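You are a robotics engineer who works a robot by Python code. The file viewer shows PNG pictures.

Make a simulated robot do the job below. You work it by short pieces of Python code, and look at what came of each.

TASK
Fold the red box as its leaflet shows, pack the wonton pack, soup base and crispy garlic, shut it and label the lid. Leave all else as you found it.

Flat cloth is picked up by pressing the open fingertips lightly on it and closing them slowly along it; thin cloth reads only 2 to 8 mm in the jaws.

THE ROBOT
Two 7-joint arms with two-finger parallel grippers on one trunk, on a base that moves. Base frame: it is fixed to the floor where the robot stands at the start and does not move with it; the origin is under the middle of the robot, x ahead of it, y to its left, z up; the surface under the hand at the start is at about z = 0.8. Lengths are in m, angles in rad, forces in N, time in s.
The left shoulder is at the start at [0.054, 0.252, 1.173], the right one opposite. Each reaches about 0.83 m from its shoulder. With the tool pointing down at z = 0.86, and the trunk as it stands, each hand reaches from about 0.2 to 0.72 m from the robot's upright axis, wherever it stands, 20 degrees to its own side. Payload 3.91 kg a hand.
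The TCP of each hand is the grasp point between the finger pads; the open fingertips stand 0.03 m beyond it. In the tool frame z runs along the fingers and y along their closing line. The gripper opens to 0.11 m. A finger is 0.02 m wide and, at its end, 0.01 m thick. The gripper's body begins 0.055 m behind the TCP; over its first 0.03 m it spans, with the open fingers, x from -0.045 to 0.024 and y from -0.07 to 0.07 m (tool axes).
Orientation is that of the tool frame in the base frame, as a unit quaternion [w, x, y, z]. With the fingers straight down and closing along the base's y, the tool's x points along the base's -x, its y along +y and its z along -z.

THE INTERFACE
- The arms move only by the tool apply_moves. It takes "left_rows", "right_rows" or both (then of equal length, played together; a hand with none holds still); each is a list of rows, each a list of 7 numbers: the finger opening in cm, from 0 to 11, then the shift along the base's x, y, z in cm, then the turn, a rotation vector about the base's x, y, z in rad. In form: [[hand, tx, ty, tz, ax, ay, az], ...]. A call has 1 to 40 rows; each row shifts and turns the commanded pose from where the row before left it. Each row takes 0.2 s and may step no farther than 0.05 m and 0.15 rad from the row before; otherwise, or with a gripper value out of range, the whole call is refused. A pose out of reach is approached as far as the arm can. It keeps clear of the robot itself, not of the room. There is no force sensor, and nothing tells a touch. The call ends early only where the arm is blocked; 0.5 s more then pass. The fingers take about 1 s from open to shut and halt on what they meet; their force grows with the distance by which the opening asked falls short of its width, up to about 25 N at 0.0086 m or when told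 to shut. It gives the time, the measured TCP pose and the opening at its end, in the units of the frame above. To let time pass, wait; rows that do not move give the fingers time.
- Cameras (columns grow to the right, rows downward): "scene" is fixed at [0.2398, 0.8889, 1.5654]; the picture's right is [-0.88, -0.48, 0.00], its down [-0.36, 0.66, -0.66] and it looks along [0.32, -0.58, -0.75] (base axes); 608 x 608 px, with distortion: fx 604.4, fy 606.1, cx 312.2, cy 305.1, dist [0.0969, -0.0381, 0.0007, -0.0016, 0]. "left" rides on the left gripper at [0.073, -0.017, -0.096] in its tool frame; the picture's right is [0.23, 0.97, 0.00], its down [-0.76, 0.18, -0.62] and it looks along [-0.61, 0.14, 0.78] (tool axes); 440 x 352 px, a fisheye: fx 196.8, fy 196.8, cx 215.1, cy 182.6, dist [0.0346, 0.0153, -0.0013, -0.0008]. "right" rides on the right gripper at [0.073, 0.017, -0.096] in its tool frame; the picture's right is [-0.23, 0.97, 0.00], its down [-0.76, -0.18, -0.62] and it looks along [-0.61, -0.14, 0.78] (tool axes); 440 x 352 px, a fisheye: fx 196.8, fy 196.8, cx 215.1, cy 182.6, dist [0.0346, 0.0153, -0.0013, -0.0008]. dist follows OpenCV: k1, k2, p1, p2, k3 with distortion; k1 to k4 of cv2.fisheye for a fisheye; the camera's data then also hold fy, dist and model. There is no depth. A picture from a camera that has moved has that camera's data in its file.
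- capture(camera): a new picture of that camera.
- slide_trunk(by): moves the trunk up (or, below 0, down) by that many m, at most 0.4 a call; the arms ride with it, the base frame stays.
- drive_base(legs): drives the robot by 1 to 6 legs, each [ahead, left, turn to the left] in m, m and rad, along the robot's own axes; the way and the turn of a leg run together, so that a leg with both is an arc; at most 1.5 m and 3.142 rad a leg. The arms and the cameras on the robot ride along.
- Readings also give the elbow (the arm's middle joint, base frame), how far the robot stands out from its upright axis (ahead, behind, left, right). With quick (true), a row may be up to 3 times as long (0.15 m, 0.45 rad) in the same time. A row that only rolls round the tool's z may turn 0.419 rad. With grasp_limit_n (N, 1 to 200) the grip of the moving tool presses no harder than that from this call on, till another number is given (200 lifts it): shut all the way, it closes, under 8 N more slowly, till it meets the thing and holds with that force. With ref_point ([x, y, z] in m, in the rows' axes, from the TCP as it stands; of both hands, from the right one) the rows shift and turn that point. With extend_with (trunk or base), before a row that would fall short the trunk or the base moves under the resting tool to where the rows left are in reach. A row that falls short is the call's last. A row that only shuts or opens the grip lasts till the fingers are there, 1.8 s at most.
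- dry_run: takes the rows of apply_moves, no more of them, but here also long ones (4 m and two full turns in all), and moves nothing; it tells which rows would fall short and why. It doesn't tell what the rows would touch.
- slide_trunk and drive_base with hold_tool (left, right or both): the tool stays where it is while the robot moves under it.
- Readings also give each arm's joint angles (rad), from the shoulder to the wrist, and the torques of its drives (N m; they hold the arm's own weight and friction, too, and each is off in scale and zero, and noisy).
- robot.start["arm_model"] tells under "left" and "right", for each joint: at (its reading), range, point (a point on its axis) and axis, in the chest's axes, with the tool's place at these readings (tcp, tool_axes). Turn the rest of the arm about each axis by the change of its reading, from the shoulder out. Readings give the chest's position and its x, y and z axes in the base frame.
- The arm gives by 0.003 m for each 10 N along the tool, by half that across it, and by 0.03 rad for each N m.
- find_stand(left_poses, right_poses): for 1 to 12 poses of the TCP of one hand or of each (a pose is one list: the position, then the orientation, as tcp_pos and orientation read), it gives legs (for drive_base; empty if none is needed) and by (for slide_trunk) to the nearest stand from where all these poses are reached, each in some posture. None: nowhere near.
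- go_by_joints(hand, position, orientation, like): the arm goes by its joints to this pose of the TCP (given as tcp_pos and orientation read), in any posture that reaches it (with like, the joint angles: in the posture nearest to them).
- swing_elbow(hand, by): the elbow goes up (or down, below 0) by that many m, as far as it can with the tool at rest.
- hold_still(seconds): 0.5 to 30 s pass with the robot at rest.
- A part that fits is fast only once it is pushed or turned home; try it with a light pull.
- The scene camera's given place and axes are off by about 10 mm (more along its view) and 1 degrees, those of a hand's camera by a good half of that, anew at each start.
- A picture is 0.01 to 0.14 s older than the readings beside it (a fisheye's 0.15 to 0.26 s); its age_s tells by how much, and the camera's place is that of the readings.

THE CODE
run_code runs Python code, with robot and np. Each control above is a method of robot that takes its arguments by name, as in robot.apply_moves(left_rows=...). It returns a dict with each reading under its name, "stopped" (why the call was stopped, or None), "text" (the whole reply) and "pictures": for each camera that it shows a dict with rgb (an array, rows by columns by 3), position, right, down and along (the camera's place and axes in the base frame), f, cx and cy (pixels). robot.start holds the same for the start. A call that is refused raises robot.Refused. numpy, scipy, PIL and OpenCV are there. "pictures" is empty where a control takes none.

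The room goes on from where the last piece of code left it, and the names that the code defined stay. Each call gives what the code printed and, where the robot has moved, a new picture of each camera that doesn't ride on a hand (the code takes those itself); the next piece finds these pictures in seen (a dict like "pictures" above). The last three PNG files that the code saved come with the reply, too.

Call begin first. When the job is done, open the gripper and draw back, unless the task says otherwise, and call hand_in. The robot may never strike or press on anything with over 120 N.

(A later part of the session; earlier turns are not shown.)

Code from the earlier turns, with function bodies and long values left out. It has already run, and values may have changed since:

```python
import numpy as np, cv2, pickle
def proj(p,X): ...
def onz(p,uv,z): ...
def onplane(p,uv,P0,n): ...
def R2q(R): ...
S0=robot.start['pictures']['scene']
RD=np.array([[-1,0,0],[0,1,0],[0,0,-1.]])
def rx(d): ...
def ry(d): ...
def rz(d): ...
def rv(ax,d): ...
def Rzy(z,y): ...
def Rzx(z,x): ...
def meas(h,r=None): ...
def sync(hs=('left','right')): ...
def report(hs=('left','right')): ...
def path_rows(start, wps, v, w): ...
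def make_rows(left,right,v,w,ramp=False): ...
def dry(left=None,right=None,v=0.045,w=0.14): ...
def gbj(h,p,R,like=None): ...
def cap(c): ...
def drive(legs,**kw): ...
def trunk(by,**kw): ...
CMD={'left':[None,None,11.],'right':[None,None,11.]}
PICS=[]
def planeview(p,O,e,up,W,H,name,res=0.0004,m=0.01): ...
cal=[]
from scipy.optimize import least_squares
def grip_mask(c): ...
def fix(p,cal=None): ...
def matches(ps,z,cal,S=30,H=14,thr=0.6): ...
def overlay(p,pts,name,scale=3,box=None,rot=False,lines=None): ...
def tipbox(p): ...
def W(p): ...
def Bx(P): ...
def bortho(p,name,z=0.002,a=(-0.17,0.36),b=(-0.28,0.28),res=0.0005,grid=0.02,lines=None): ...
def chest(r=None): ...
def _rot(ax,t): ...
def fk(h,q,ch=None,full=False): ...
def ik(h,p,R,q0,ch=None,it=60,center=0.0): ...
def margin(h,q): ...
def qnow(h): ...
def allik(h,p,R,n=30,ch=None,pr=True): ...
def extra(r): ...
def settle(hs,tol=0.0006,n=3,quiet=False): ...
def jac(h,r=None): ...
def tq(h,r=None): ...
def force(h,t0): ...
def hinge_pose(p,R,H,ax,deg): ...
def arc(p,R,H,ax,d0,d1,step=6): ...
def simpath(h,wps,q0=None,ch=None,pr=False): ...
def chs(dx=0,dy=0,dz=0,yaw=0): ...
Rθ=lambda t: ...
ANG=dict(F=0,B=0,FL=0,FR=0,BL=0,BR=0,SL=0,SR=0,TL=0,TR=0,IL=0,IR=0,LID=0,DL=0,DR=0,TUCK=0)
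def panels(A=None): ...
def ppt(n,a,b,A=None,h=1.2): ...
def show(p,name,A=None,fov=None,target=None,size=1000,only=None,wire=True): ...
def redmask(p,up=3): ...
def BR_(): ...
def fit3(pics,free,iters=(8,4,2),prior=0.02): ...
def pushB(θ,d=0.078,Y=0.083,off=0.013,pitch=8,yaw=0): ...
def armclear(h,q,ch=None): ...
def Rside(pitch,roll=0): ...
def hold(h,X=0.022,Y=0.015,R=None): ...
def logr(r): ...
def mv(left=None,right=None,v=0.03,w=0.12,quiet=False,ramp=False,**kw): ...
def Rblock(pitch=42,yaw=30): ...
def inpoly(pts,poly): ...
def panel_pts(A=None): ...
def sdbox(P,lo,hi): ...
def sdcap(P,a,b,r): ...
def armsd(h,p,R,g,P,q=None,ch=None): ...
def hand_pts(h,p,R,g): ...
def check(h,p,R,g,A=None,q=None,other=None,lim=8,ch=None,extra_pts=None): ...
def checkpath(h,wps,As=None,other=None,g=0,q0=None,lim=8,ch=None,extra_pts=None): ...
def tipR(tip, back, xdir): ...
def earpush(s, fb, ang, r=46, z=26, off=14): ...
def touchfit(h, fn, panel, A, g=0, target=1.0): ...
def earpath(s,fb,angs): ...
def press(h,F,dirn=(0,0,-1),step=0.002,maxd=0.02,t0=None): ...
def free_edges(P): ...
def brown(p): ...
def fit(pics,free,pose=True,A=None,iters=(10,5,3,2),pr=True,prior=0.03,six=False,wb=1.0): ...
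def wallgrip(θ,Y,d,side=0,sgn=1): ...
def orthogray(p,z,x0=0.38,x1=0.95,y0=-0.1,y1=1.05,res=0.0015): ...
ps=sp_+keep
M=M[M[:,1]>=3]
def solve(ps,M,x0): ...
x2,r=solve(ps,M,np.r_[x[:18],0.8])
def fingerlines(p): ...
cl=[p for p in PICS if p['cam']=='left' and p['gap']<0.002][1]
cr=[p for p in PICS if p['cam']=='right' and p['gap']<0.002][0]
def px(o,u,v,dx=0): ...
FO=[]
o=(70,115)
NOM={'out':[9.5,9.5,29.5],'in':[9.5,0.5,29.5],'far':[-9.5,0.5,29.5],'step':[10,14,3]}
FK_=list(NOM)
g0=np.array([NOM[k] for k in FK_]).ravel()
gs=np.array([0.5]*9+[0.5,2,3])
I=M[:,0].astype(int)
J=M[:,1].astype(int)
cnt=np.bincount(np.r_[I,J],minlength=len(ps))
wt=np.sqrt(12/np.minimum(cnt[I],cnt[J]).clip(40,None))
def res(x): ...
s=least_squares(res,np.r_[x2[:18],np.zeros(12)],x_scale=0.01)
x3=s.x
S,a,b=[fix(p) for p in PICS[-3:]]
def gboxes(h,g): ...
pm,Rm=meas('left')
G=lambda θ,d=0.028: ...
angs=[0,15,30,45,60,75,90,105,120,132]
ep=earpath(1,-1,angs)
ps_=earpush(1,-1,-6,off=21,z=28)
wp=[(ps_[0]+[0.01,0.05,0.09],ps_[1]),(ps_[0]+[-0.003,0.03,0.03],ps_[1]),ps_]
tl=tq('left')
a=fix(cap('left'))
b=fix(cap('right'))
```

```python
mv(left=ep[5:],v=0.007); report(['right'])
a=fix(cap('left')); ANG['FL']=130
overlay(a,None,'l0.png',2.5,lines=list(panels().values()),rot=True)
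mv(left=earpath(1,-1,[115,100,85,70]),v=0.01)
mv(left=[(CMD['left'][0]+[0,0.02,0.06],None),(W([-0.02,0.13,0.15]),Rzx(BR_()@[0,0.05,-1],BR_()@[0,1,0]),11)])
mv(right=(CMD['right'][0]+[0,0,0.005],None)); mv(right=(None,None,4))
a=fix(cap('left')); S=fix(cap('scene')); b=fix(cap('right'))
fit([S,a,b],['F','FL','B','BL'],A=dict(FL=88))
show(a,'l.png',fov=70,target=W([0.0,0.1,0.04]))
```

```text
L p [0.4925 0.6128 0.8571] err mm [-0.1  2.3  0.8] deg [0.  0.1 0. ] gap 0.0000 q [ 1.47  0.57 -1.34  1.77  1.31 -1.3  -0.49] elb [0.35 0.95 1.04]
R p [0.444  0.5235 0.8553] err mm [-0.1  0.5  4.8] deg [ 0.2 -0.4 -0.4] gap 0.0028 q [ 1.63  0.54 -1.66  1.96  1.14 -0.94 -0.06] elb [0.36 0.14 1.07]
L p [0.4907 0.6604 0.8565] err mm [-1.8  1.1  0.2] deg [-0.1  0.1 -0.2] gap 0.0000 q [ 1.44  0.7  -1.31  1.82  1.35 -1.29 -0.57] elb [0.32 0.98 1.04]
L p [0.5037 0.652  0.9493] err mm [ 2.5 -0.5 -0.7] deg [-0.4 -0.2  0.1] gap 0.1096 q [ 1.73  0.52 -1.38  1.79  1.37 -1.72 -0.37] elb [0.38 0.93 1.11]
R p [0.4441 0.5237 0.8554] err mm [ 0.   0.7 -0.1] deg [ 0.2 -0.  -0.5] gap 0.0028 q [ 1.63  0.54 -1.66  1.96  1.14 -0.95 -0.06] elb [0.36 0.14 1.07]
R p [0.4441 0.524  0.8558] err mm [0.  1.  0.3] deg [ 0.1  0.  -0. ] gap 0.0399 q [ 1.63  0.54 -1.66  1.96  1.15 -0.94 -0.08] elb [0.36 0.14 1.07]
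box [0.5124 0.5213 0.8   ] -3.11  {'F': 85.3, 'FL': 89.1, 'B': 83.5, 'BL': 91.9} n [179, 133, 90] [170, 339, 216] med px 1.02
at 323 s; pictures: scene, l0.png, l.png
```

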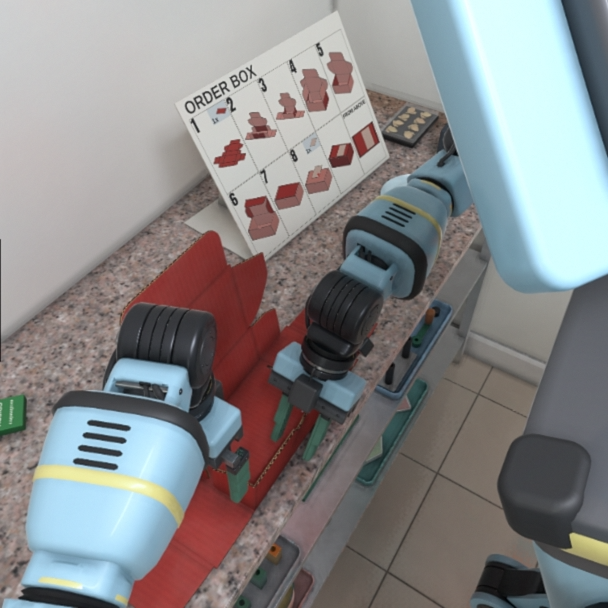

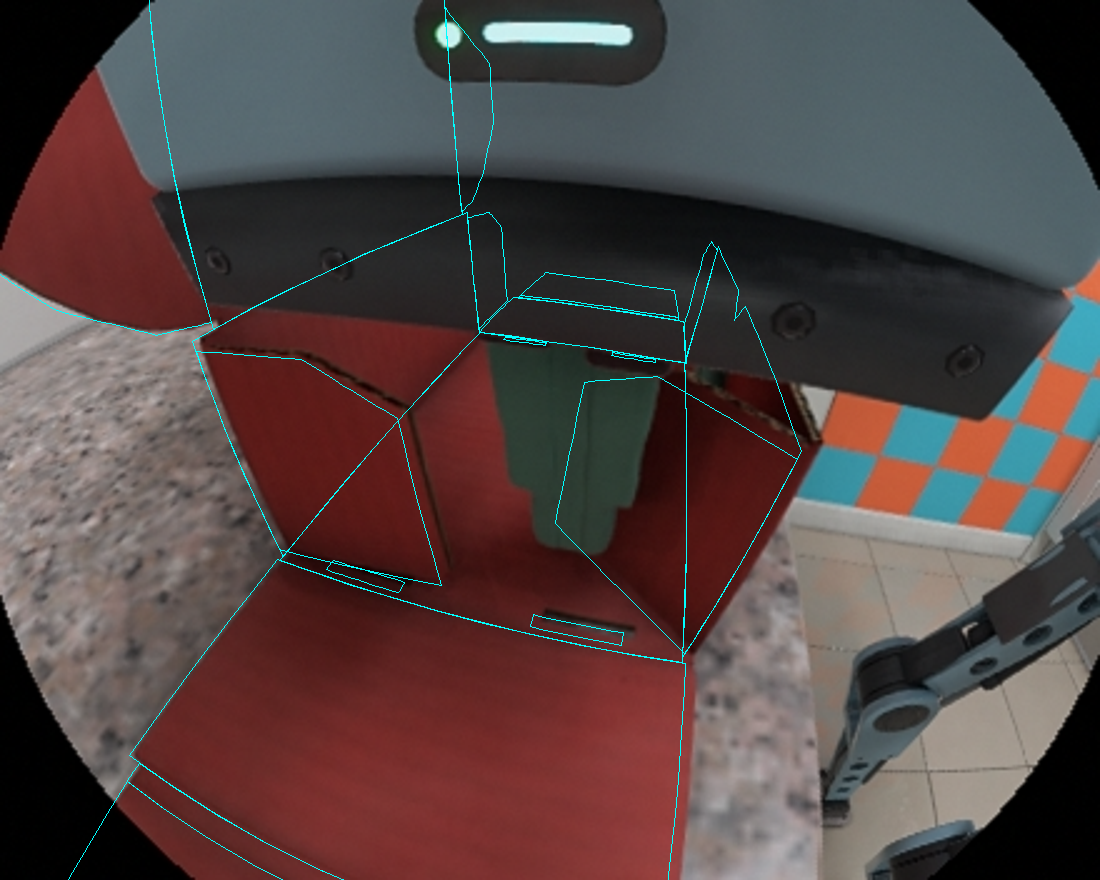

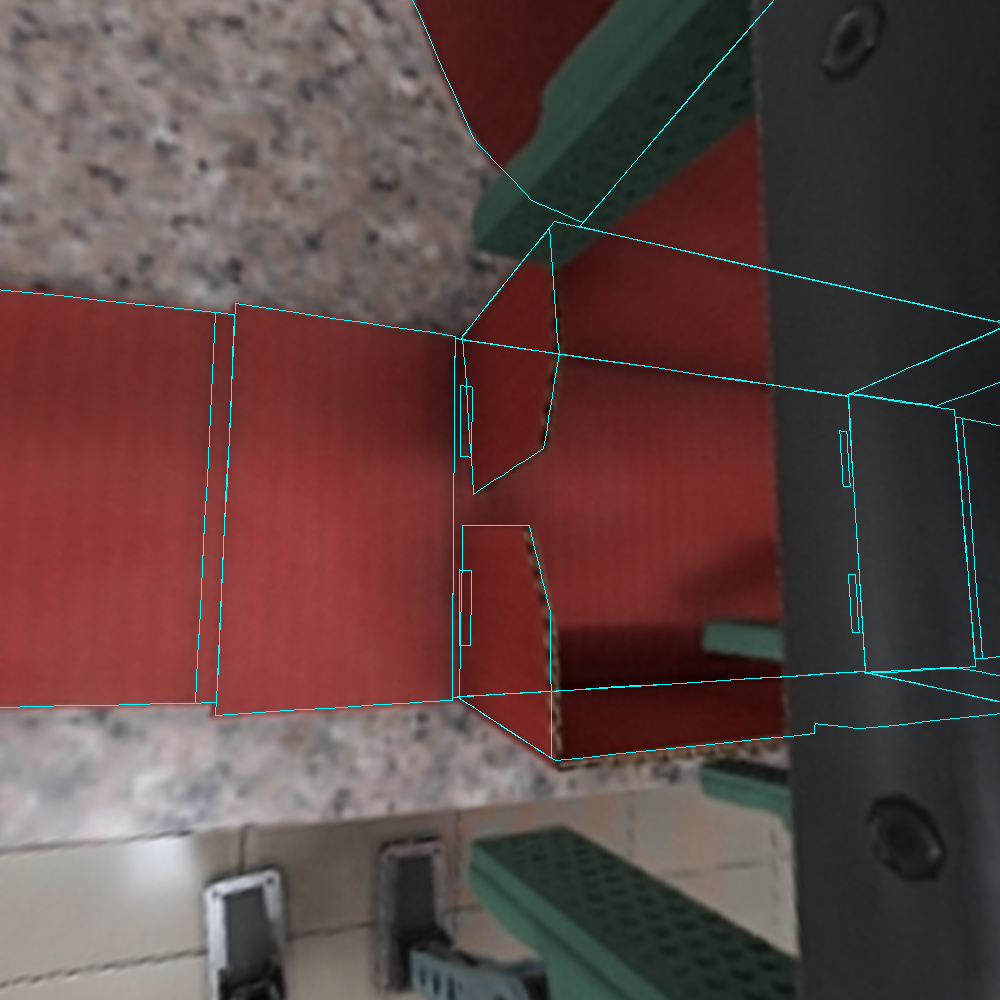

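```python
S0f=fix(S0); BLc=onz(S0f,(259,266),0.8); BRc=onz(S0f,(389,158),0.8); e=(BRc-BLc)/np.linalg.norm(BRc-BLc); TLc=onplane(S0f,(175,103),BLc,e); print(BLc,BRc,TLc,onz(S0f,(186,223),0.8))
u_,v_=np.meshgrid(np.linspace(0,1,30),np.linspace(0,1,20))
OBS={'leaflet':BLc+u_.reshape(-1,1)*(BRc-BLc)+v_.reshape(-1,1)*(TLc-BLc)}
pm,Rm=meas('right')
Rh=BR_()@ry(-10)@RD; ph=W([0.0,0.022,0.0042])-0.03*Rh[:,2]
wr=[(pm-0.08*Rm[:,2],Rm,4),(np.array([0.47,0.30,0.96]),tipR([0,0,0],[0,-0.5,0.85],[0,-1,0])[1],0)]
mv(right=wr)
wl=[(ph+[-0.03,0.06,0.13],Rh,8),(ph+[-0.005,0,0.09],Rh,8),(ph+[0,0,0.005],Rh,8)]
checkpath('left',wl); dry(left=wl)
angs=[0,15,30,45,60,75,90,105,120,131]
ep=earpath(-1,1,angs); ps_=earpush(-1,1,-8,off=22)
wp=[(ps_[0]+[-0.02,-0.08,0.06],ps_[1],0),(ps_[0]+[0,-0.06,0.03],ps_[1],0),ps_]
checkpath('right',wp+ep,[{}]*3+[dict(BR=t) for t in angs],other=('left',ph,Rh,8),extra_pts=OBS); r=dry(right=wp+ep)
```

```text
[0.68280736 0.24011097 0.8       ] [ 0.60607731 -0.16868445  0.8       ] [0.82804776 0.21284965 1.06264082] [0.86699026 0.20528278 0.8       ]
R p [0.4701 0.2995 0.9611] err mm [ 0.1 -0.5  1.1] deg [ 0.  -0.   0.1] gap 0.0000 q [ 1.78  1.14 -1.5   1.99  1.82 -1.11 -0.78] elb [ 0.24 -0.01  1.14]
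0 q [ 1.8  0.5 -1.4  2.   1.3 -1.7  1.4] m 0.36  []
1 q [ 1.8  0.3 -1.6  1.7  1.2 -1.5  1.4] m 0.49  []
2 q [ 1.7  0.2 -1.7  1.6  1.1 -1.4  1.4] m 0.62  ['base/tip+ 7', 'base/tip- 7', 'table 7']
every row is in reach
0 q [ 1.5  0.9 -1.2  1.3  2.2 -1.2 -1.4] m 0.69  []
1 q [ 1.4  0.8 -1.1  1.2  2.1 -1.2 -1.4] m 0.80  []
2 q [ 1.3  0.7 -1.1  1.2  1.9 -1.1 -1.3] m 0.89  []
3 q [ 1.3  0.7 -1.   1.3  1.9 -1.1 -1.3] m 0.88  ['BR/tip+ 1', 'BR/fin+ 1']
4 q [ 1.2  0.8 -1.   1.5  1.8 -1.  -1.2] m 0.96  ['BR/tip+ 1', 'BR/fin+ 3']
5 q [ 1.2  0.8 -1.   1.6  1.6 -1.  -1.1] m 0.92  ['BR/tip+ 1', 'BR/fin+ 7']
6 q [ 1.1  0.8 -1.   1.7  1.5 -0.9 -1. ] m 0.81  ['BR/tip+ 1']
7 q [ 1.1  0.8 -1.   1.8  1.3 -0.9 -0.8] m 0.71  ['BR/tip+ 1', 'BR/tip- 3']
8 q [ 1.2  0.8 -1.1  1.9  1.2 -1.  -0.7] m 0.64  ['BR/tip+ 1', 'BR/tip- 2']
9 q [ 1.2  0.8 -1.1  1.9  1.  -1.1 -0.5] m 0.60  ['BR/tip+ 1', 'BR/tip- 2']
10 q [ 1.2  0.7 -1.1  1.9  1.  -1.1 -0.4] m 0.59  ['FR/body 8', 'BR/tip+ 3', 'BR/tip- 1']
11 q [ 1.3  0.7 -1.2  1.9  1.  -1.2 -0.4] m 0.60  ['BR/tip+ 4', 'BR/tip- 1']
12 q [ 1.3  0.7 -1.2  1.9  0.9 -1.2 -0.4] m 0.62  ['BR/tip+ 5', 'BR/tip- 1', 'OTHER/motor 16']
every row is in reach
at 325 s; pictures: scene
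```

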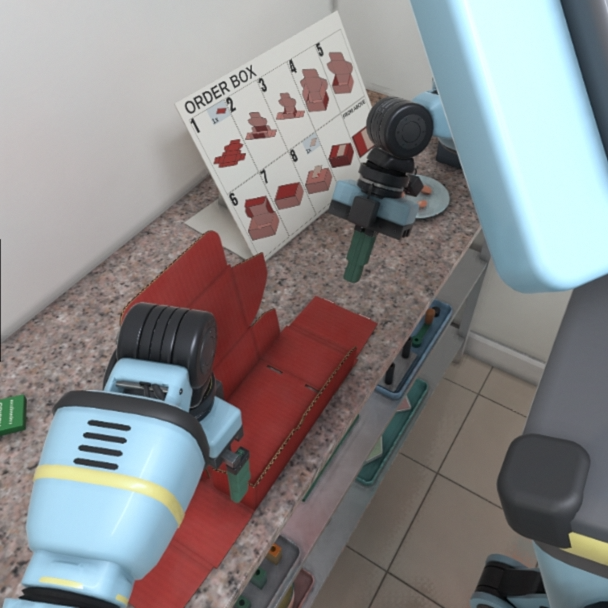

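```python
ph=W([0.0,0.028,0.0042])-0.03*Rh[:,2]
wl=[(ph+[-0.03,0.06,0.13],Rh,8),(ph+[-0.005,0,0.09],Rh,8),(ph+[0,0,0.005],Rh,8)]
mv(left=wl); settle('left'); tl=press('left',17)
mv(right=wp); settle('right')
mv(right=ep[:5],v=0.007)
S=fix(cap('scene')); show(S,'s0.png',dict(BR=60),fov=30)
b=fix(cap('right')); ANG['BR']=60; overlay(b,None,'r0.png',2.5,lines=list(panels().values()),rot=True)
```

```text
L p [0.5112 0.5507 0.8408] err mm [2.5 1.1 2.1] deg [-0.1 -0.3 -0.1] gap 0.0795 q [ 1.52  0.26 -1.46  1.62  0.96 -1.53  1.28] elb [0.38 0.84 1.04]
L p [0.5088 0.5498 0.8385] err mm [ 0.1  0.2 -0.2] deg [-0.2  0.  -0.1] gap 0.0795 q [ 1.51  0.26 -1.45  1.63  0.97 -1.53  1.28] elb [0.38 0.85 1.03]
press left travel 0.014 force [-2.3  2.8 20. ]
R p [0.6    0.35   0.8452] err mm [-0.4 -0.7  0.1] deg [-0.1 -0.  -0.3] gap 0.0000 q [ 1.48  0.71 -1.4   1.2   2.19 -0.98 -1.42] elb [0.32 0.09 1.06]
R p [0.6001 0.3514 0.8463] err mm [-0.3  0.7  1.2] deg [ 0.3 -0.1 -0.3] gap 0.0000 q [ 1.48  0.71 -1.39  1.2   2.19 -0.98 -1.43] elb [0.32 0.09 1.06]
R p [0.5307 0.3695 0.8489] err mm [-1.1  0.2  0.2] deg [ 0.5  0.  -0.2] gap 0.0000 q [ 1.61  0.92 -1.66  1.82  1.51 -0.57 -0.74] elb [0.28 0.04 1.09]
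at 343 s; pictures: scene, s0.png, r0.png
```

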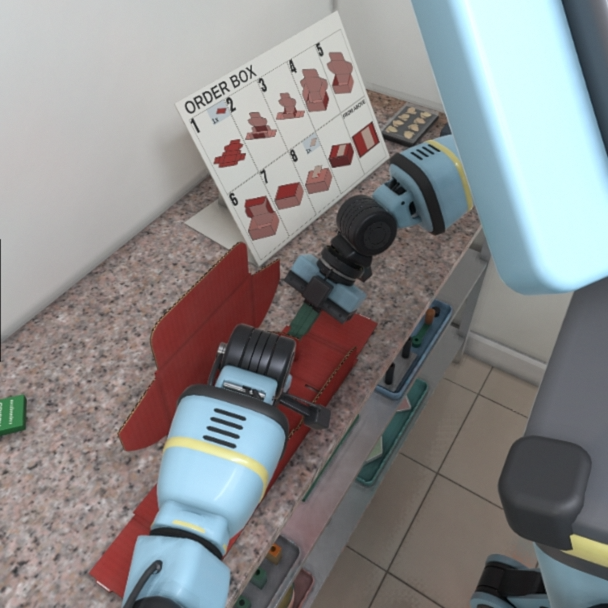

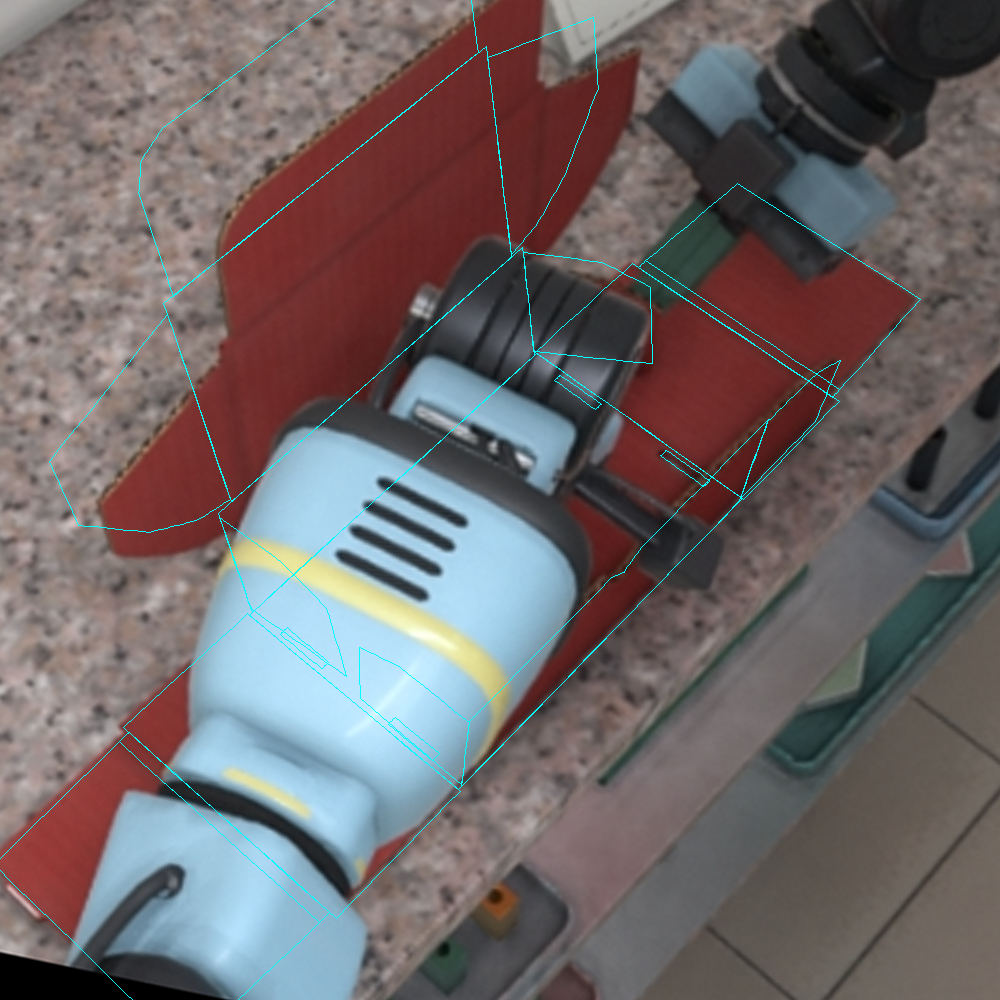

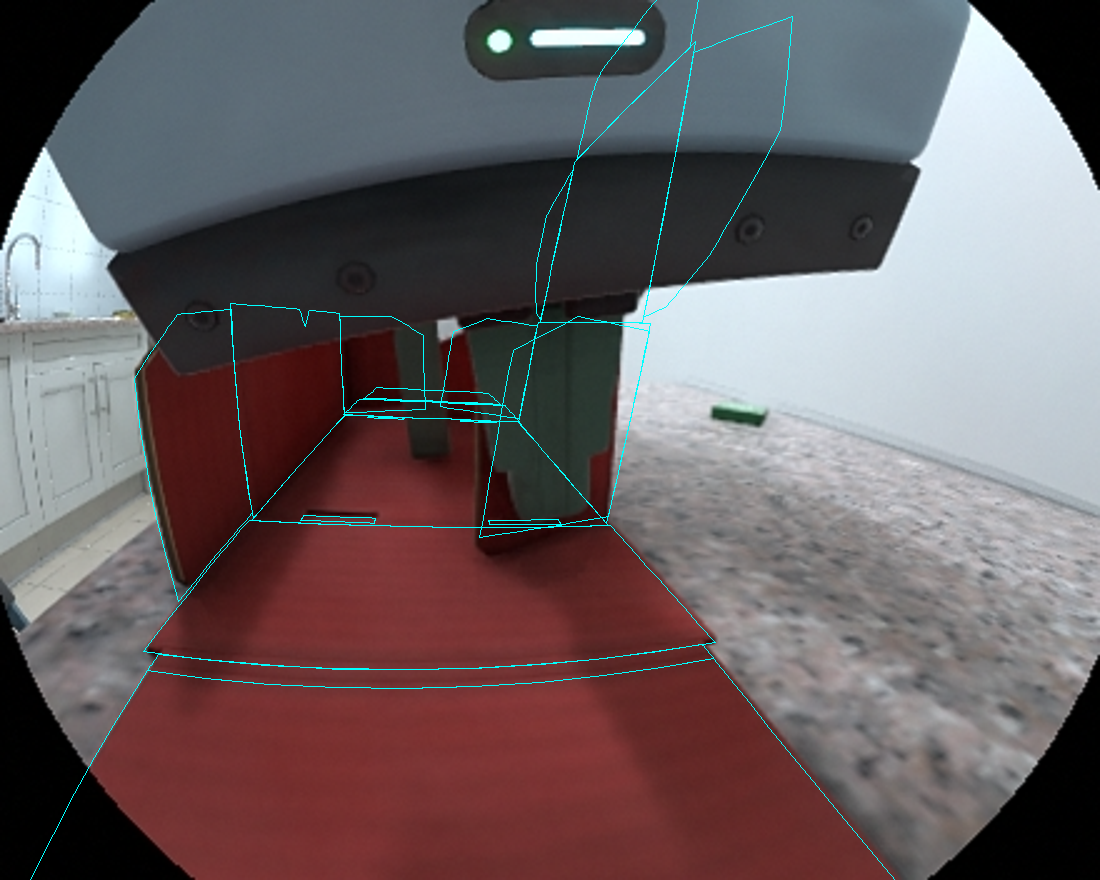

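```python
mv(right=ep[5:],v=0.007); report(['left'])
b=fix(cap('right')); ANG['BR']=130; overlay(b,None,'r0.png',2.5,lines=list(panels().values()),rot=True)
mv(right=earpath(-1,1,[115,100,85,70]),v=0.01)
mv(right=(CMD['right'][0]+[0,-0.05,0.04],None))
pm,Rm=meas('left')
mv(left=[(pm+[0,0,0.01],None),(pm+[-0.005,0,0.10],None)],right=(W([-0.02,-0.20,0.13]),Rzx(BR_()@[0,0.3,-1],BR_()@[0,-1,0]),11))
a=fix(cap('left')); S=fix(cap('scene')); b=fix(cap('right'))
fit([S,a,b],['F','FL','B','BL','BR'],A=dict(BR=88))
show(b,'r.png',fov=70,target=W([0.0,-0.1,0.04]))
```

```text
R p [0.5248 0.4313 0.8634] err mm [-2.2 -0.5  1. ] deg [ 0.6 -0.2 -0.2] gap 0.0000 q [ 1.7   0.7  -1.69  1.9   1.04 -0.92 -0.14] elb [0.34 0.09 1.1 ]
L p [0.5098 0.5486 0.834 ] err mm [ 1.1 -1.   9.3] deg [-0.2  0.1 -0.1] gap 0.0797 q [ 1.5   0.26 -1.46  1.61  0.96 -1.53  1.28] elb [0.38 0.84 1.03]
R p [0.5256 0.378  0.8494] err mm [-0.7  0.2 -0.1] deg [ 0.3  0.  -0.4] gap 0.0000 q [ 1.64  0.9  -1.7   1.86  1.35 -0.6  -0.56] elb [0.29 0.04 1.1 ]
R p [0.5242 0.327  0.8886] err mm [-2.1 -0.8 -0.9] deg [0.2 0.  0.2] gap 0.0000 q [ 1.69  1.04 -1.65  1.9   1.55 -0.67 -0.77] elb [0.26 0.01 1.12]
L p [0.5062 0.5474 0.9353] err mm [ 1.4 -1.2  1.3] deg [-0.3  0.1 -0.1] gap 0.0796 q [ 1.64  0.26 -1.34  1.73  1.1  -1.71  1.33] elb [0.4  0.85 1.08]
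R p [0.4786 0.3223 0.9288] err mm [-3.  -0.4 -1.2] deg [ 0.2 -0.2 -0. ] gap 0.1101 q [ 1.91  0.97 -1.71  1.97  1.62 -1.16 -0.55] elb [0.29 0.03 1.16]
box [0.5137 0.5226 0.8   ] -3.43  {'F': 85.1, 'FL': 89.6, 'B': 84.3, 'BL': 92.7, 'BR': 82.5} n [230, 205, 121] [232, 207, 72] med px 0.73
at 352 s; pictures: scene, r0.png, r.png
```

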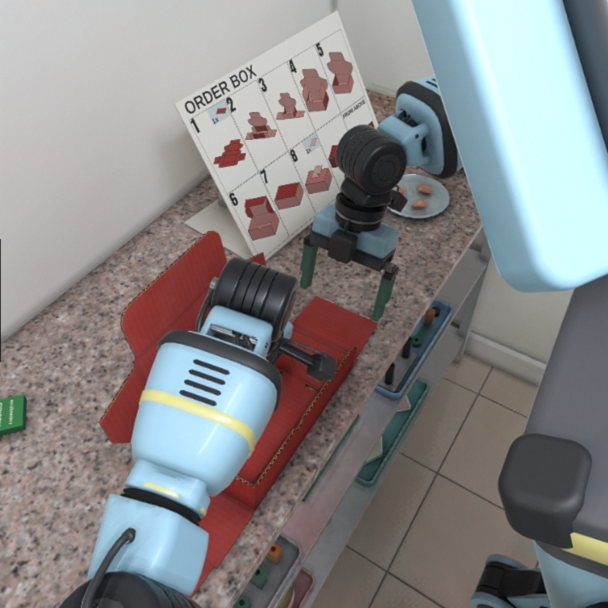

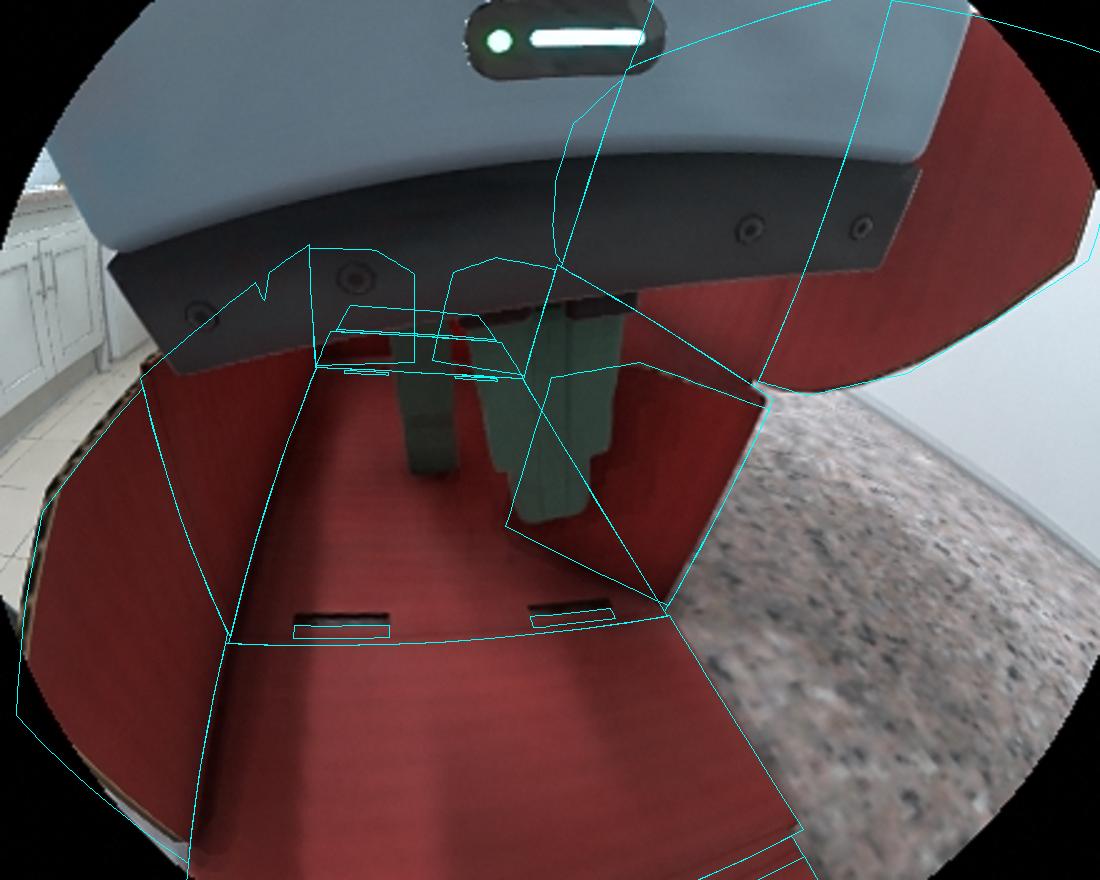

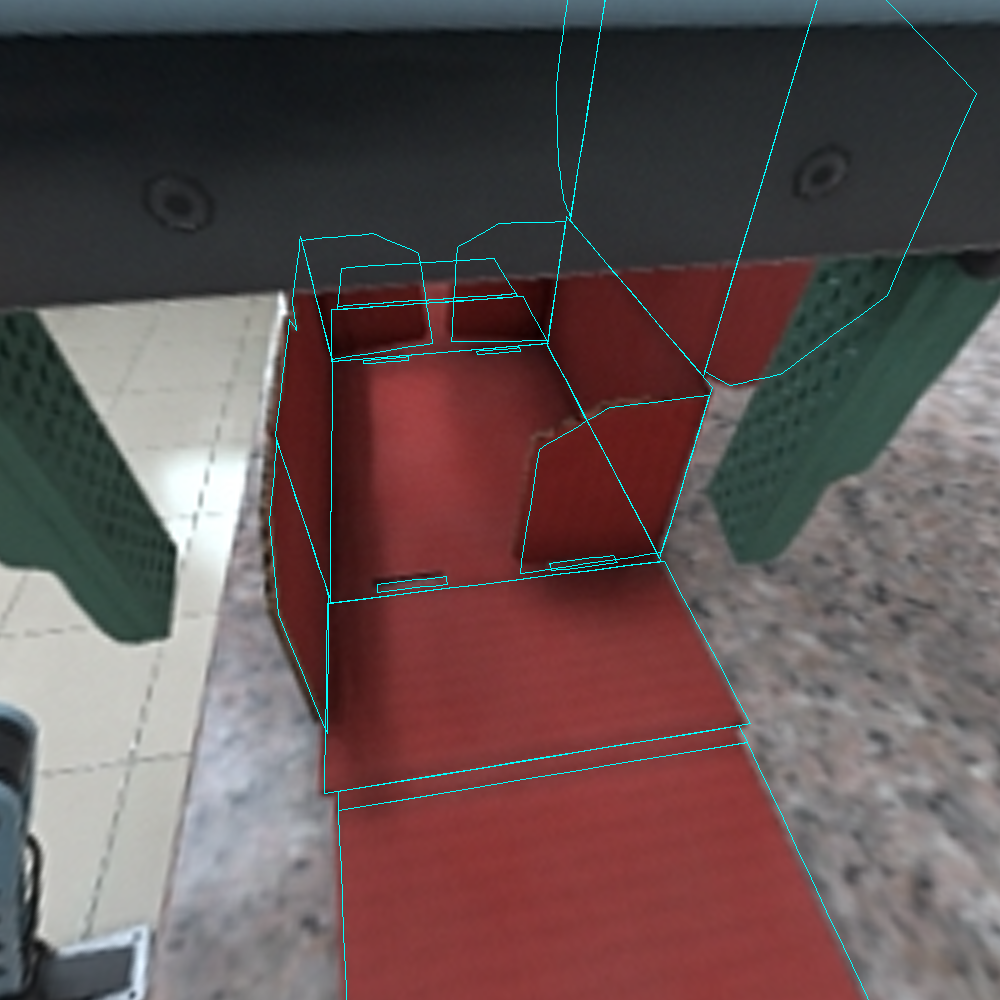

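```python
ANG['BR']=86
GL=lambda θ,d=0.028: wallgrip(θ,-0.012,d,-28,-1)
wl=[(*GL(85,0.13),4),(*GL(85),4)]
checkpath('left',wl,other=('right',*meas('right'),11)); dry(left=wl)
angs=[0,15,30,45,60,75,90,105,120,132]
ep=earpath(-1,-1,angs); ps_=earpush(-1,-1,-6,off=21,z=28)
wp=[(ps_[0]+[0.01,-0.05,0.09],ps_[1],0),(ps_[0]+[-0.003,-0.03,0.03],ps_[1]),ps_]
checkpath('right',wp+ep,[{}]*3+[dict(FR=t) for t in angs],other=('left',*GL(85),0)); r=dry(right=wp+ep)
mv(right=wp[:1]); mv(left=wl[:1]); mv(left=wl[1:],v=0.02); settle('left'); mv(left=(None,None,0))
mv(left=(CMD['left'][0]-[0,0,0.005],None))
mv(right=wp[1:]); settle('right')
mv(right=ep[:5],v=0.007)
b=fix(cap('right')); ANG['FR']=60; overlay(b,None,'r0.png',2.5,lines=list(panels().values()),rot=True)
```

```text
0 q [ 1.7  0.5 -1.4  2.   1.3 -1.2 -0.1] m 0.48  []
1 q [ 1.5  0.5 -1.5  1.9  1.2 -1.1 -0.3] m 0.61  []
every row is in reach
0 q [ 1.8  1.1 -1.6  2.2  1.6 -1.2 -0.4] m 0.31  []
1 q [ 1.7  1.  -1.6  2.2  1.4 -1.1 -0.4] m 0.32  []
2 q [ 1.6  0.9 -1.6  2.1  1.3 -1.1 -0.3] m 0.37  []
3 q [ 1.5  0.9 -1.5  2.1  1.3 -1.1 -0.3] m 0.39  ['FR/tip- 6', 'FR/fin- 1']
4 q [ 1.5  0.9 -1.5  2.1  1.3 -1.2 -0.4] m 0.44  ['FR/tip- 4', 'FR/fin- 1']
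5 q [ 1.5  0.9 -1.4  2.   1.3 -1.2 -0.4] m 0.50  ['FR/tip- 1', 'FR/fin- 1']
6 q [ 1.5  0.9 -1.4  2.   1.3 -1.2 -0.5] m 0.55  ['FR/tip+ 7', 'FR/tip- 1', 'FR/fin- 2']
7 q [ 1.5  0.8 -1.4  1.9  1.4 -1.2 -0.5] m 0.59  ['FR/tip+ 5', 'FR/tip- 1', 'FR/fin- 4']
8 q [ 1.5  0.8 -1.4  1.9  1.3 -1.2 -0.5] m 0.63  ['FR/tip+ 2', 'FR/tip- 1', 'FR/fin- 6']
9 q [ 1.5  0.7 -1.4  1.9  1.3 -1.2 -0.4] m 0.65  ['FR/tip+ 2', 'FR/tip- 1']
10 q [ 1.5  0.7 -1.4  1.8  1.3 -1.2 -0.4] m 0.67  ['FR/tip+ 1', 'FR/tip- 2', 'FR/fin+ 8']
11 q [ 1.5  0.7 -1.4  1.8  1.3 -1.2 -0.4] m 0.67  ['FR/tip+ 1', 'FR/tip- 5', 'FR/fin+ 7']
12 q [ 1.5  0.7 -1.4  1.8  1.3 -1.2 -0.4] m 0.67  ['FR/tip+ 1', 'FR/tip- 6', 'FR/fin+ 5']
every row is in reach
R p [0.4191 0.3268 0.9472] err mm [-1.5  1.7  0.9] deg [ 0.2 -0.  -0.4] gap 0.0000 q [ 1.91  1.1  -1.68  2.21  1.6  -1.14 -0.43] elb [0.25 0.   1.16]
L p [0.4355 0.5297 0.9572] err mm [1.2 0.2 0.1] deg [ 0.2 -0.2 -0.1] gap 0.0395 q [ 1.64  0.5  -1.37  2.04  1.31 -1.24 -0.15] elb [0.38 0.92 1.08]
L p [0.4434 0.5291 0.8543] err mm [ 0.2  0.1 -1.2] deg [ 0.2 -0.2 -0.1] gap 0.0395 q [ 1.49  0.49 -1.49  1.91  1.15 -1.08 -0.26] elb [0.36 0.92 1.04]
L p [0.4427 0.5312 0.8547] err mm [-0.5  2.2 -0.8] deg [-0.  -0.2  0. ] gap 0.0395 q [ 1.48  0.49 -1.49  1.91  1.15 -1.08 -0.26] elb [0.36 0.92 1.04]
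L p [0.4428 0.5315 0.8541] err mm [-0.4  2.5 -1.4] deg [-0.1  0.1 -0.1] gap 0.0027 q [ 1.48  0.49 -1.48  1.91  1.16 -1.08 -0.26] elb [0.36 0.92 1.04]
L p [0.4427 0.5315 0.854 ] err mm [-0.5  2.5  3.5] deg [-0.  -0.1 -0.2] gap 0.0027 q [ 1.48  0.49 -1.48  1.9   1.16 -1.08 -0.26] elb [0.36 0.92 1.04]
R p [0.4075 0.3746 0.857 ] err mm [-3.1 -0.5  0.7] deg [ 0.3  0.  -0.3] gap 0.0000 q [ 1.77  0.92 -1.81  2.16  1.33 -0.98 -0.26] elb [0.29 0.03 1.12]
R p [0.4124 0.376  0.8579] err mm [1.8 0.9 1.6] deg [ 0.2  0.3 -0.4] gap 0.0000 q [ 1.78  0.91 -1.81  2.14  1.35 -0.99 -0.27] elb [0.29 0.04 1.12]
R p [0.4722 0.3816 0.8573] err mm [1.6 0.  1. ] deg [ 0.1  0.5 -0.3] gap 0.0000 q [ 1.78  0.81 -1.76  1.92  1.48 -1.   -0.43] elb [0.32 0.07 1.12]
at 367 s; pictures: scene, r0.png
```

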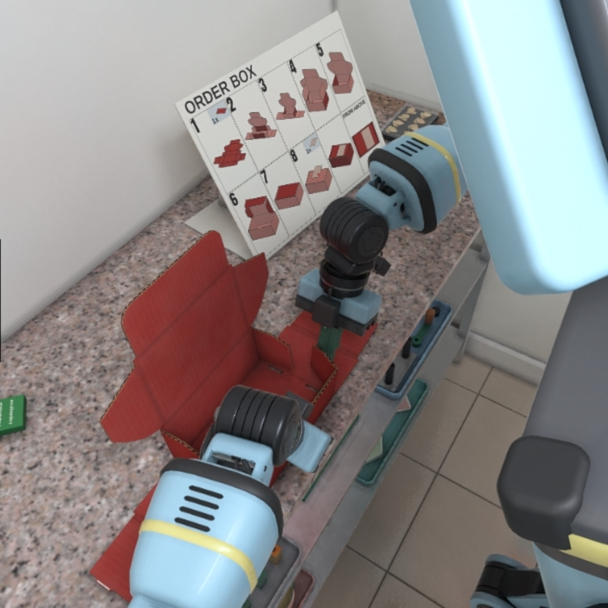

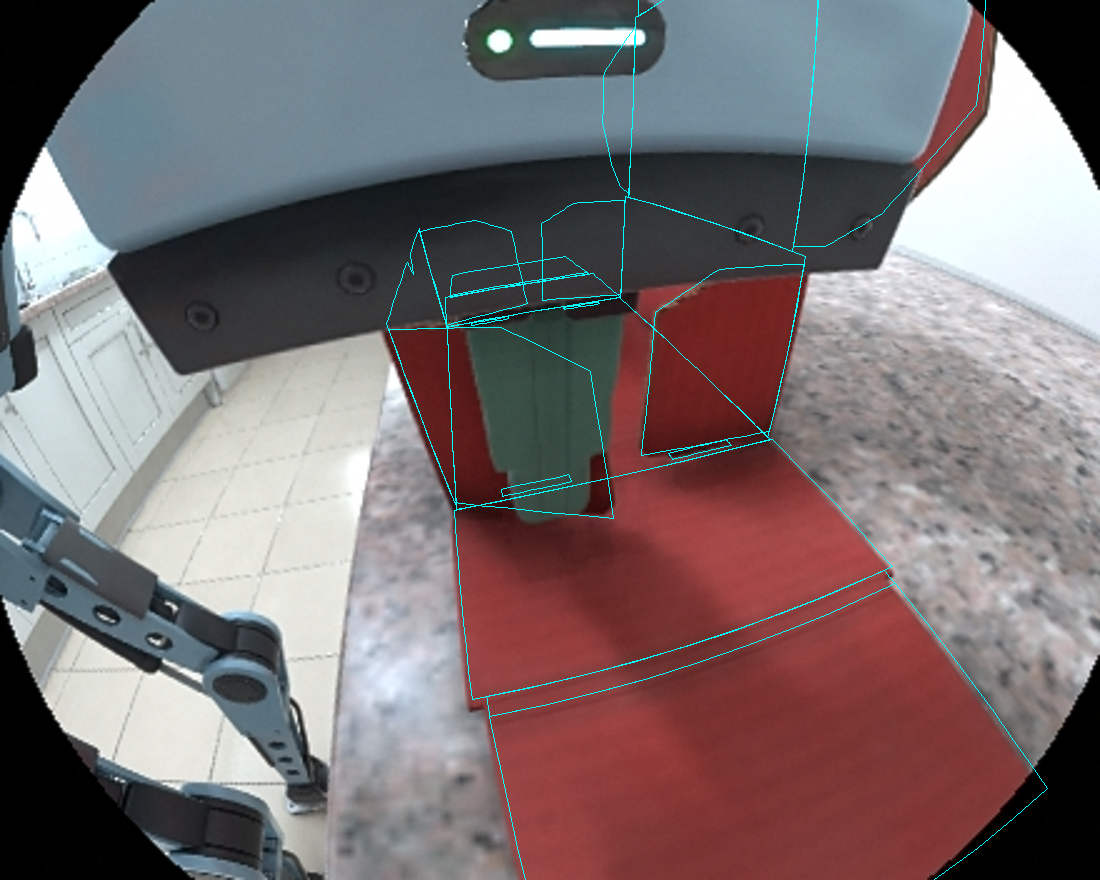

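```python
mv(right=ep[5:],v=0.007); report(['left'])
mv(right=earpath(-1,-1,[115,100,85,70]),v=0.01)
mv(right=[(CMD['right'][0]+[0,-0.02,0.06],None),(W([-0.02,-0.13,0.15]),Rzx(BR_()@[0,-0.05,-1],BR_()@[0,-1,0]),11)])
mv(left=(CMD['left'][0]+[0,0,0.004],None)); mv(left=(None,None,4))
a=fix(cap('left')); S=fix(cap('scene')); b=fix(cap('right'))
fit([S,a,b],['F','FR','B','BR'],A=dict(FR=88))
show(b,'r.png',fov=70,target=W([0.0,-0.1,0.04]))
```

```text
R p [0.4844 0.4366 0.8575] err mm [1.7 0.8 1.2] deg [ 0.1  0.5 -0.4] gap 0.0000 q [ 1.78  0.65 -1.76  1.84  1.46 -1.   -0.33] elb [0.35 0.11 1.12]
L p [0.4429 0.5314 0.854 ] err mm [-0.3  2.4  3.5] deg [-0.  -0.1 -0.2] gap 0.0027 q [ 1.48  0.49 -1.48  1.91  1.16 -1.08 -0.26] elb [0.36 0.92 1.03]
R p [0.4775 0.3894 0.8571] err mm [0.7 0.6 0.8] deg [ 0.2  0.3 -0.4] gap 0.0000 q [ 1.77  0.79 -1.75  1.9   1.48 -1.01 -0.42] elb [0.33 0.07 1.12]
R p [0.4871 0.3947 0.9521] err mm [1.1 0.6 2.1] deg [-0.   0.4 -0.6] gap 0.1098 q [ 2.06  0.59 -1.78  1.87  1.59 -1.45 -0.23] elb [0.37 0.12 1.19]
L p [0.4426 0.5319 0.854 ] err mm [-0.6  2.9 -0.5] deg [-0.1 -0.  -0.3] gap 0.0027 q [ 1.48  0.5  -1.48  1.91  1.16 -1.08 -0.26] elb [0.35 0.92 1.03]
L p [0.4426 0.5301 0.8552] err mm [-0.6  1.1  0.7] deg [-0.1 -0.1 -0.2] gap 0.0400 q [ 1.48  0.49 -1.48  1.91  1.15 -1.08 -0.26] elb [0.36 0.92 1.03]
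box [0.5126 0.521  0.8   ] -3.86  {'F': 86.8, 'FR': 88.9, 'B': 84.2, 'BR': 85.2} n [270, 78, 144] [145, 215, 350] med px 0.88
at 376 s; pictures: scene, r.png
```

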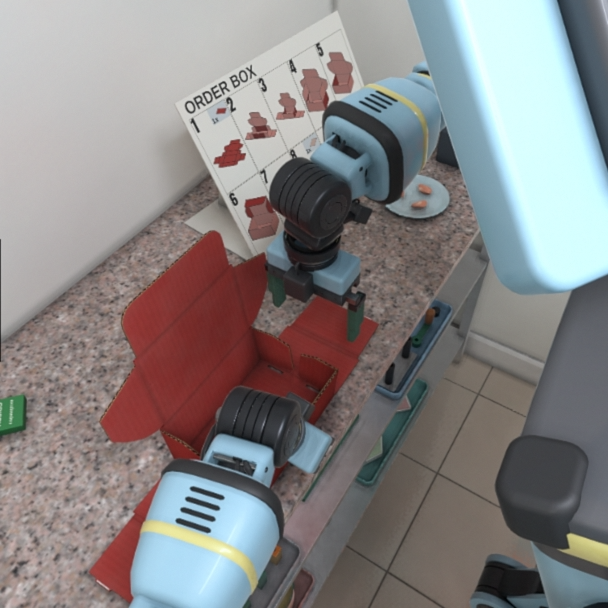

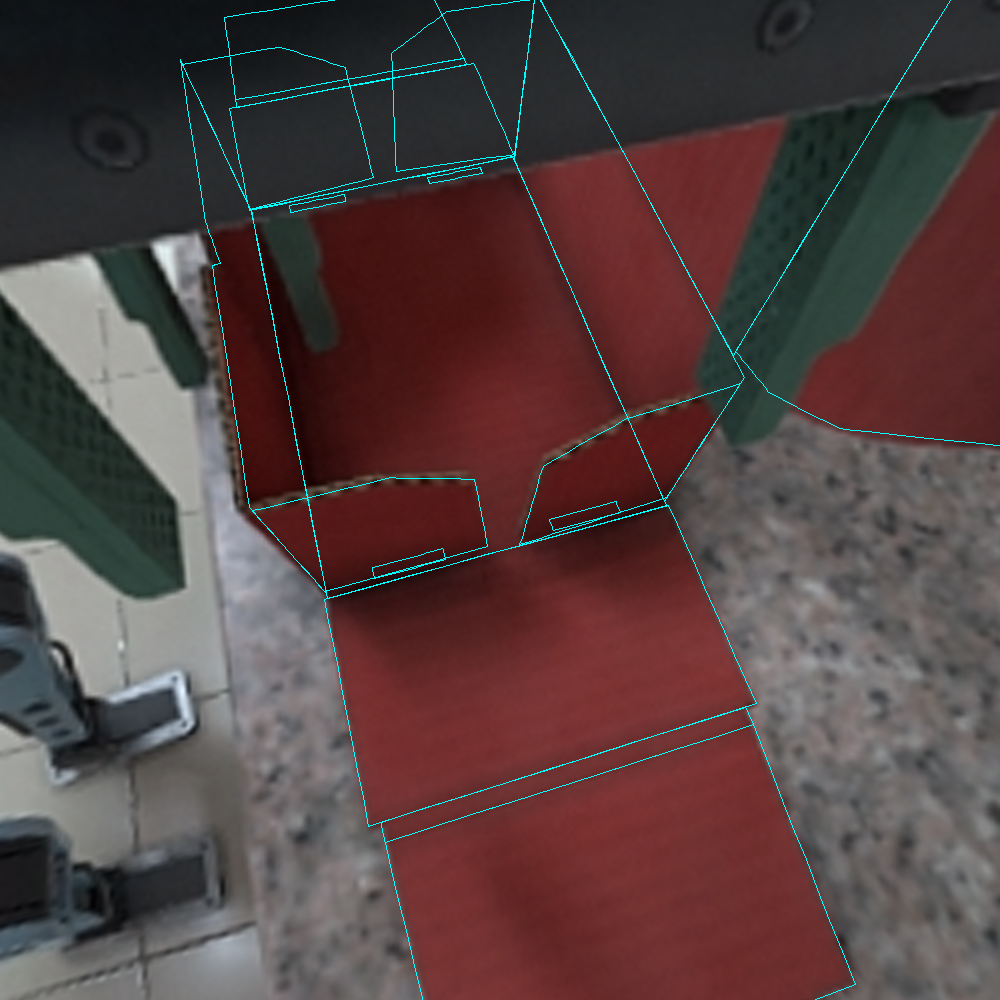

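```python
def sidepose(s,uz,tau,g,X=-8,lean=0):
    # s=+1 left side, -1 right. uz: centre of the inner finger's tip (u outward, z) in mm; tau: outward tilt; g in cm
    t=np.radians(tau); zt=np.array([0,-s*np.sin(t),-np.cos(t)]); yin=np.array([0,-s*np.cos(t),np.sin(t)])
    Q=ry(-lean); R=BR_()@Q@Rzx(zt,[-1,0,0])
    tip=W(np.array([X,s*uz[0],uz[1]])/1000)
    return tip-0.03*R[:,2]-BR_()@Q@yin*(g/200+0.005),R,g
def sideA(s,S,phi):
    n='L' if s>0 else 'R'; return {'S'+n:S,'T'+n:phi/2,'I'+n:phi/2}
def sidepush(s,S,phi,tau,g,sl=45,X=-8):
    h='left' if s>0 else 'right'; n='L' if s>0 else 'R'; A=sideA(s,S,phi)
    c=Bx(ppt('I'+n,0,s*(186+sl),A))*1000; a=np.radians(S+phi); nrm=np.array([np.sin(a),-np.cos(a)]); c=np.array([s*c[1],c[2]])
    p=touchfit(h,lambda off:sidepose(s,c+nrm*off,tau,g,X)[:2],'I'+n,A,g,1.0)
    return (p[0],p[1],g),A
def squeeze(s,phi,tau,sl,uo=104.3,X=-8,S=90):
    n='L' if s>0 else 'R'; A=sideA(s,S,phi); c=Bx(ppt('I'+n,0,s*(186+sl),A,h=-0.1))*1000; u,z=s*c[1],c[2]
    t=np.radians(tau); g=(uo-u)/np.cos(t)/10
    return sidepose(s,(u-5*np.cos(t),z+5*np.sin(t)),tau,g,X),A
s_=-1
GL=lambda θ,d=0.028: wallgrip(θ,0.015,d,-28,-1)
plan=[sidepush(s_,*a) for a in [(20,4,52,0),(30,10,52,0),(42,14,50,0),(54,18,46,2),(66,20,42,4),(78,22,38,6),(90,25,34,6),(90,40,30,6),(90,55,27,6),(90,70,24,6.2),(90,85,21,6.2)]]
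plan+=[squeeze(s_,*a) for a in [(97,16,42),(108,8,44),(120,2,47),(135,0,52),(150,0,55),(165,0,56),(178,0,56)]]
for w_,A in plan: print(A,(Bx(w_[0])*1000).round(0),round(w_[2],1))
checkpath('right',[w_ for w_,A in plan],[A for w_,A in plan],other=('left',*GL(85),0),extra_pts=OBS,lim=6)
print('left vs panels'); 
for w_,A in plan[6::2]: print([c for c in check('left',*GL(85),0,A) if not c.startswith('F/')])
```

```text
{'SR': 20, 'TR': 2.0, 'IR': 2.0} [  -8. -256.   47.] 0
{'SR': 30, 'TR': 5.0, 'IR': 5.0} [  -8. -241.   80.] 0
{'SR': 42, 'TR': 7.0, 'IR': 7.0} [  -8. -219.  108.] 0
{'SR': 54, 'TR': 9.0, 'IR': 9.0} [  -8. -200.  121.] 2
{'SR': 66, 'TR': 10.0, 'IR': 10.0} [  -8. -180.  129.] 4
{'SR': 78, 'TR': 11.0, 'IR': 11.0} [  -8. -159.  130.] 6
{'SR': 90, 'TR': 12.5, 'IR': 12.5} [  -8. -129.  132.] 6
{'SR': 90, 'TR': 20.0, 'IR': 20.0} [  -8. -118.  129.] 6
{'SR': 90, 'TR': 27.5, 'IR': 27.5} [  -8. -108.  122.] 6
{'SR': 90, 'TR': 35.0, 'IR': 35.0} [  -8. -102.  113.] 6.2
{'SR': 90, 'TR': 42.5, 'IR': 42.5} [ -8. -98. 104.] 6.2
{'SR': 90, 'TR': 48.5, 'IR': 48.5} [ -8. -88. 101.] 5.1
{'SR': 90, 'TR': 54.0, 'IR': 54.0} [ -8. -84.  97.] 5.0
{'SR': 90, 'TR': 60.0, 'IR': 60.0} [ -8. -81.  89.] 4.9
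{'SR': 90, 'TR': 67.5, 'IR': 67.5} [ -8. -82.  76.] 4.6
{'SR': 90, 'TR': 75.0, 'IR': 75.0} [ -8. -86.  64.] 3.7
{'SR': 90, 'TR': 82.5, 'IR': 82.5} [ -8. -92.  56.] 2.4
{'SR': 90, 'TR': 89.0, 'IR': 89.0} [ -8. -99.  53.] 1.2
0 q [ 1.3  1.1 -1.4  1.6  2.3 -0.9  0.1] m 0.60  ['IR/fin+ 1']
1 q [ 1.3  1.1 -1.2  1.7  2.2 -0.9  0.2] m 0.69  ['IR/tip+ 4', 'IR/fin+ 1']
2 q [ 1.3  1.1 -1.2  1.8  2.  -1.   0.4] m 0.71  ['IR/tip+ 1', 'IR/fin+ 4']
3 q [ 1.4  1.1 -1.2  1.9  1.9 -1.   0.6] m 0.66  ['IR/tip+ 1']
4 q [ 1.4  1.  -1.2  1.9  1.8 -1.   0.7] m 0.62  ['IR/tip+ 1']
5 q [ 1.4  1.  -1.2  1.9  1.7 -1.1  0.9] m 0.60  ['IR/tip+ 1']
6 q [ 1.5  0.9 -1.2  1.9  1.6 -1.1  1. ] m 0.60  ['IR/tip+ 1']
7 q [ 1.5  0.8 -1.2  1.9  1.5 -1.2  1.1] m 0.60  ['IR/tip+ 1']
8 q [ 1.5  0.8 -1.3  1.9  1.5 -1.2  1.1] m 0.62  ['IR/tip+ 1']
9 q [ 1.6  0.7 -1.3  1.9  1.4 -1.3  1.1] m 0.63  ['IR/tip+ 1']
10 q [ 1.6  0.7 -1.4  1.9  1.4 -1.3  1.2] m 0.65  ['IR/tip+ 1']
11 q [ 1.6  0.6 -1.4  1.8  1.4 -1.3  1.2] m 0.67  ['FR/tip- 3', 'SR/tip- 3', 'IR/tip+ 2']
12 q [ 1.7  0.6 -1.5  1.8  1.4 -1.4  1.3] m 0.59  ['FR/tip- 3', 'SR/tip- 3', 'TR/tip- 4', 'IR/tip+ 2']
13 q [ 1.8  0.5 -1.6  1.8  1.4 -1.5  1.3] m 0.54  ['FR/tip- 3', 'SR/tip- 2', 'TR/tip- 3', 'IR/tip+ 2']
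14 q [ 1.8  0.5 -1.6  1.7  1.4 -1.5  1.3] m 0.55  ['FR/tip- 3', 'SR/tip- 2', 'SR/fin- 2', 'TR/tip- 4', 'TR/fin- 2', 'IR/tip+ 2']
15 q [ 1.7  0.5 -1.6  1.7  1.3 -1.4  1.3] m 0.58  ['FR/tip- 3', 'FR/fin- 3', 'SR/tip- 2', 'SR/fin- 2', 'TR/fin- 2', 'IR/tip+ 2']
16 q [ 1.7  0.5 -1.6  1.7  1.3 -1.4  1.3] m 0.59  ['FR/tip- 3', 'FR/fin- 3', 'BR/tip- 5', 'SR/tip- 2', 'SR/fin- 2', 'TR/fin- 2', 'IR/tip+ 2']
17 q [ 1.7  0.5 -1.6  1.7  1.3 -1.4  1.3] m 0.59  ['FR/tip- 3', 'FR/fin- 3', 'BR/tip- 5', 'SR/tip- 2', 'SR/fin- 2', 'TR/fin+ 3', 'TR/fin- 2', 'IR/tip+ 1', 'IR/fin+ 3']
left vs panels
[]
[]
[]
[]
[]
[]
at 376 s; pictures: none, as the robot has not moved
```

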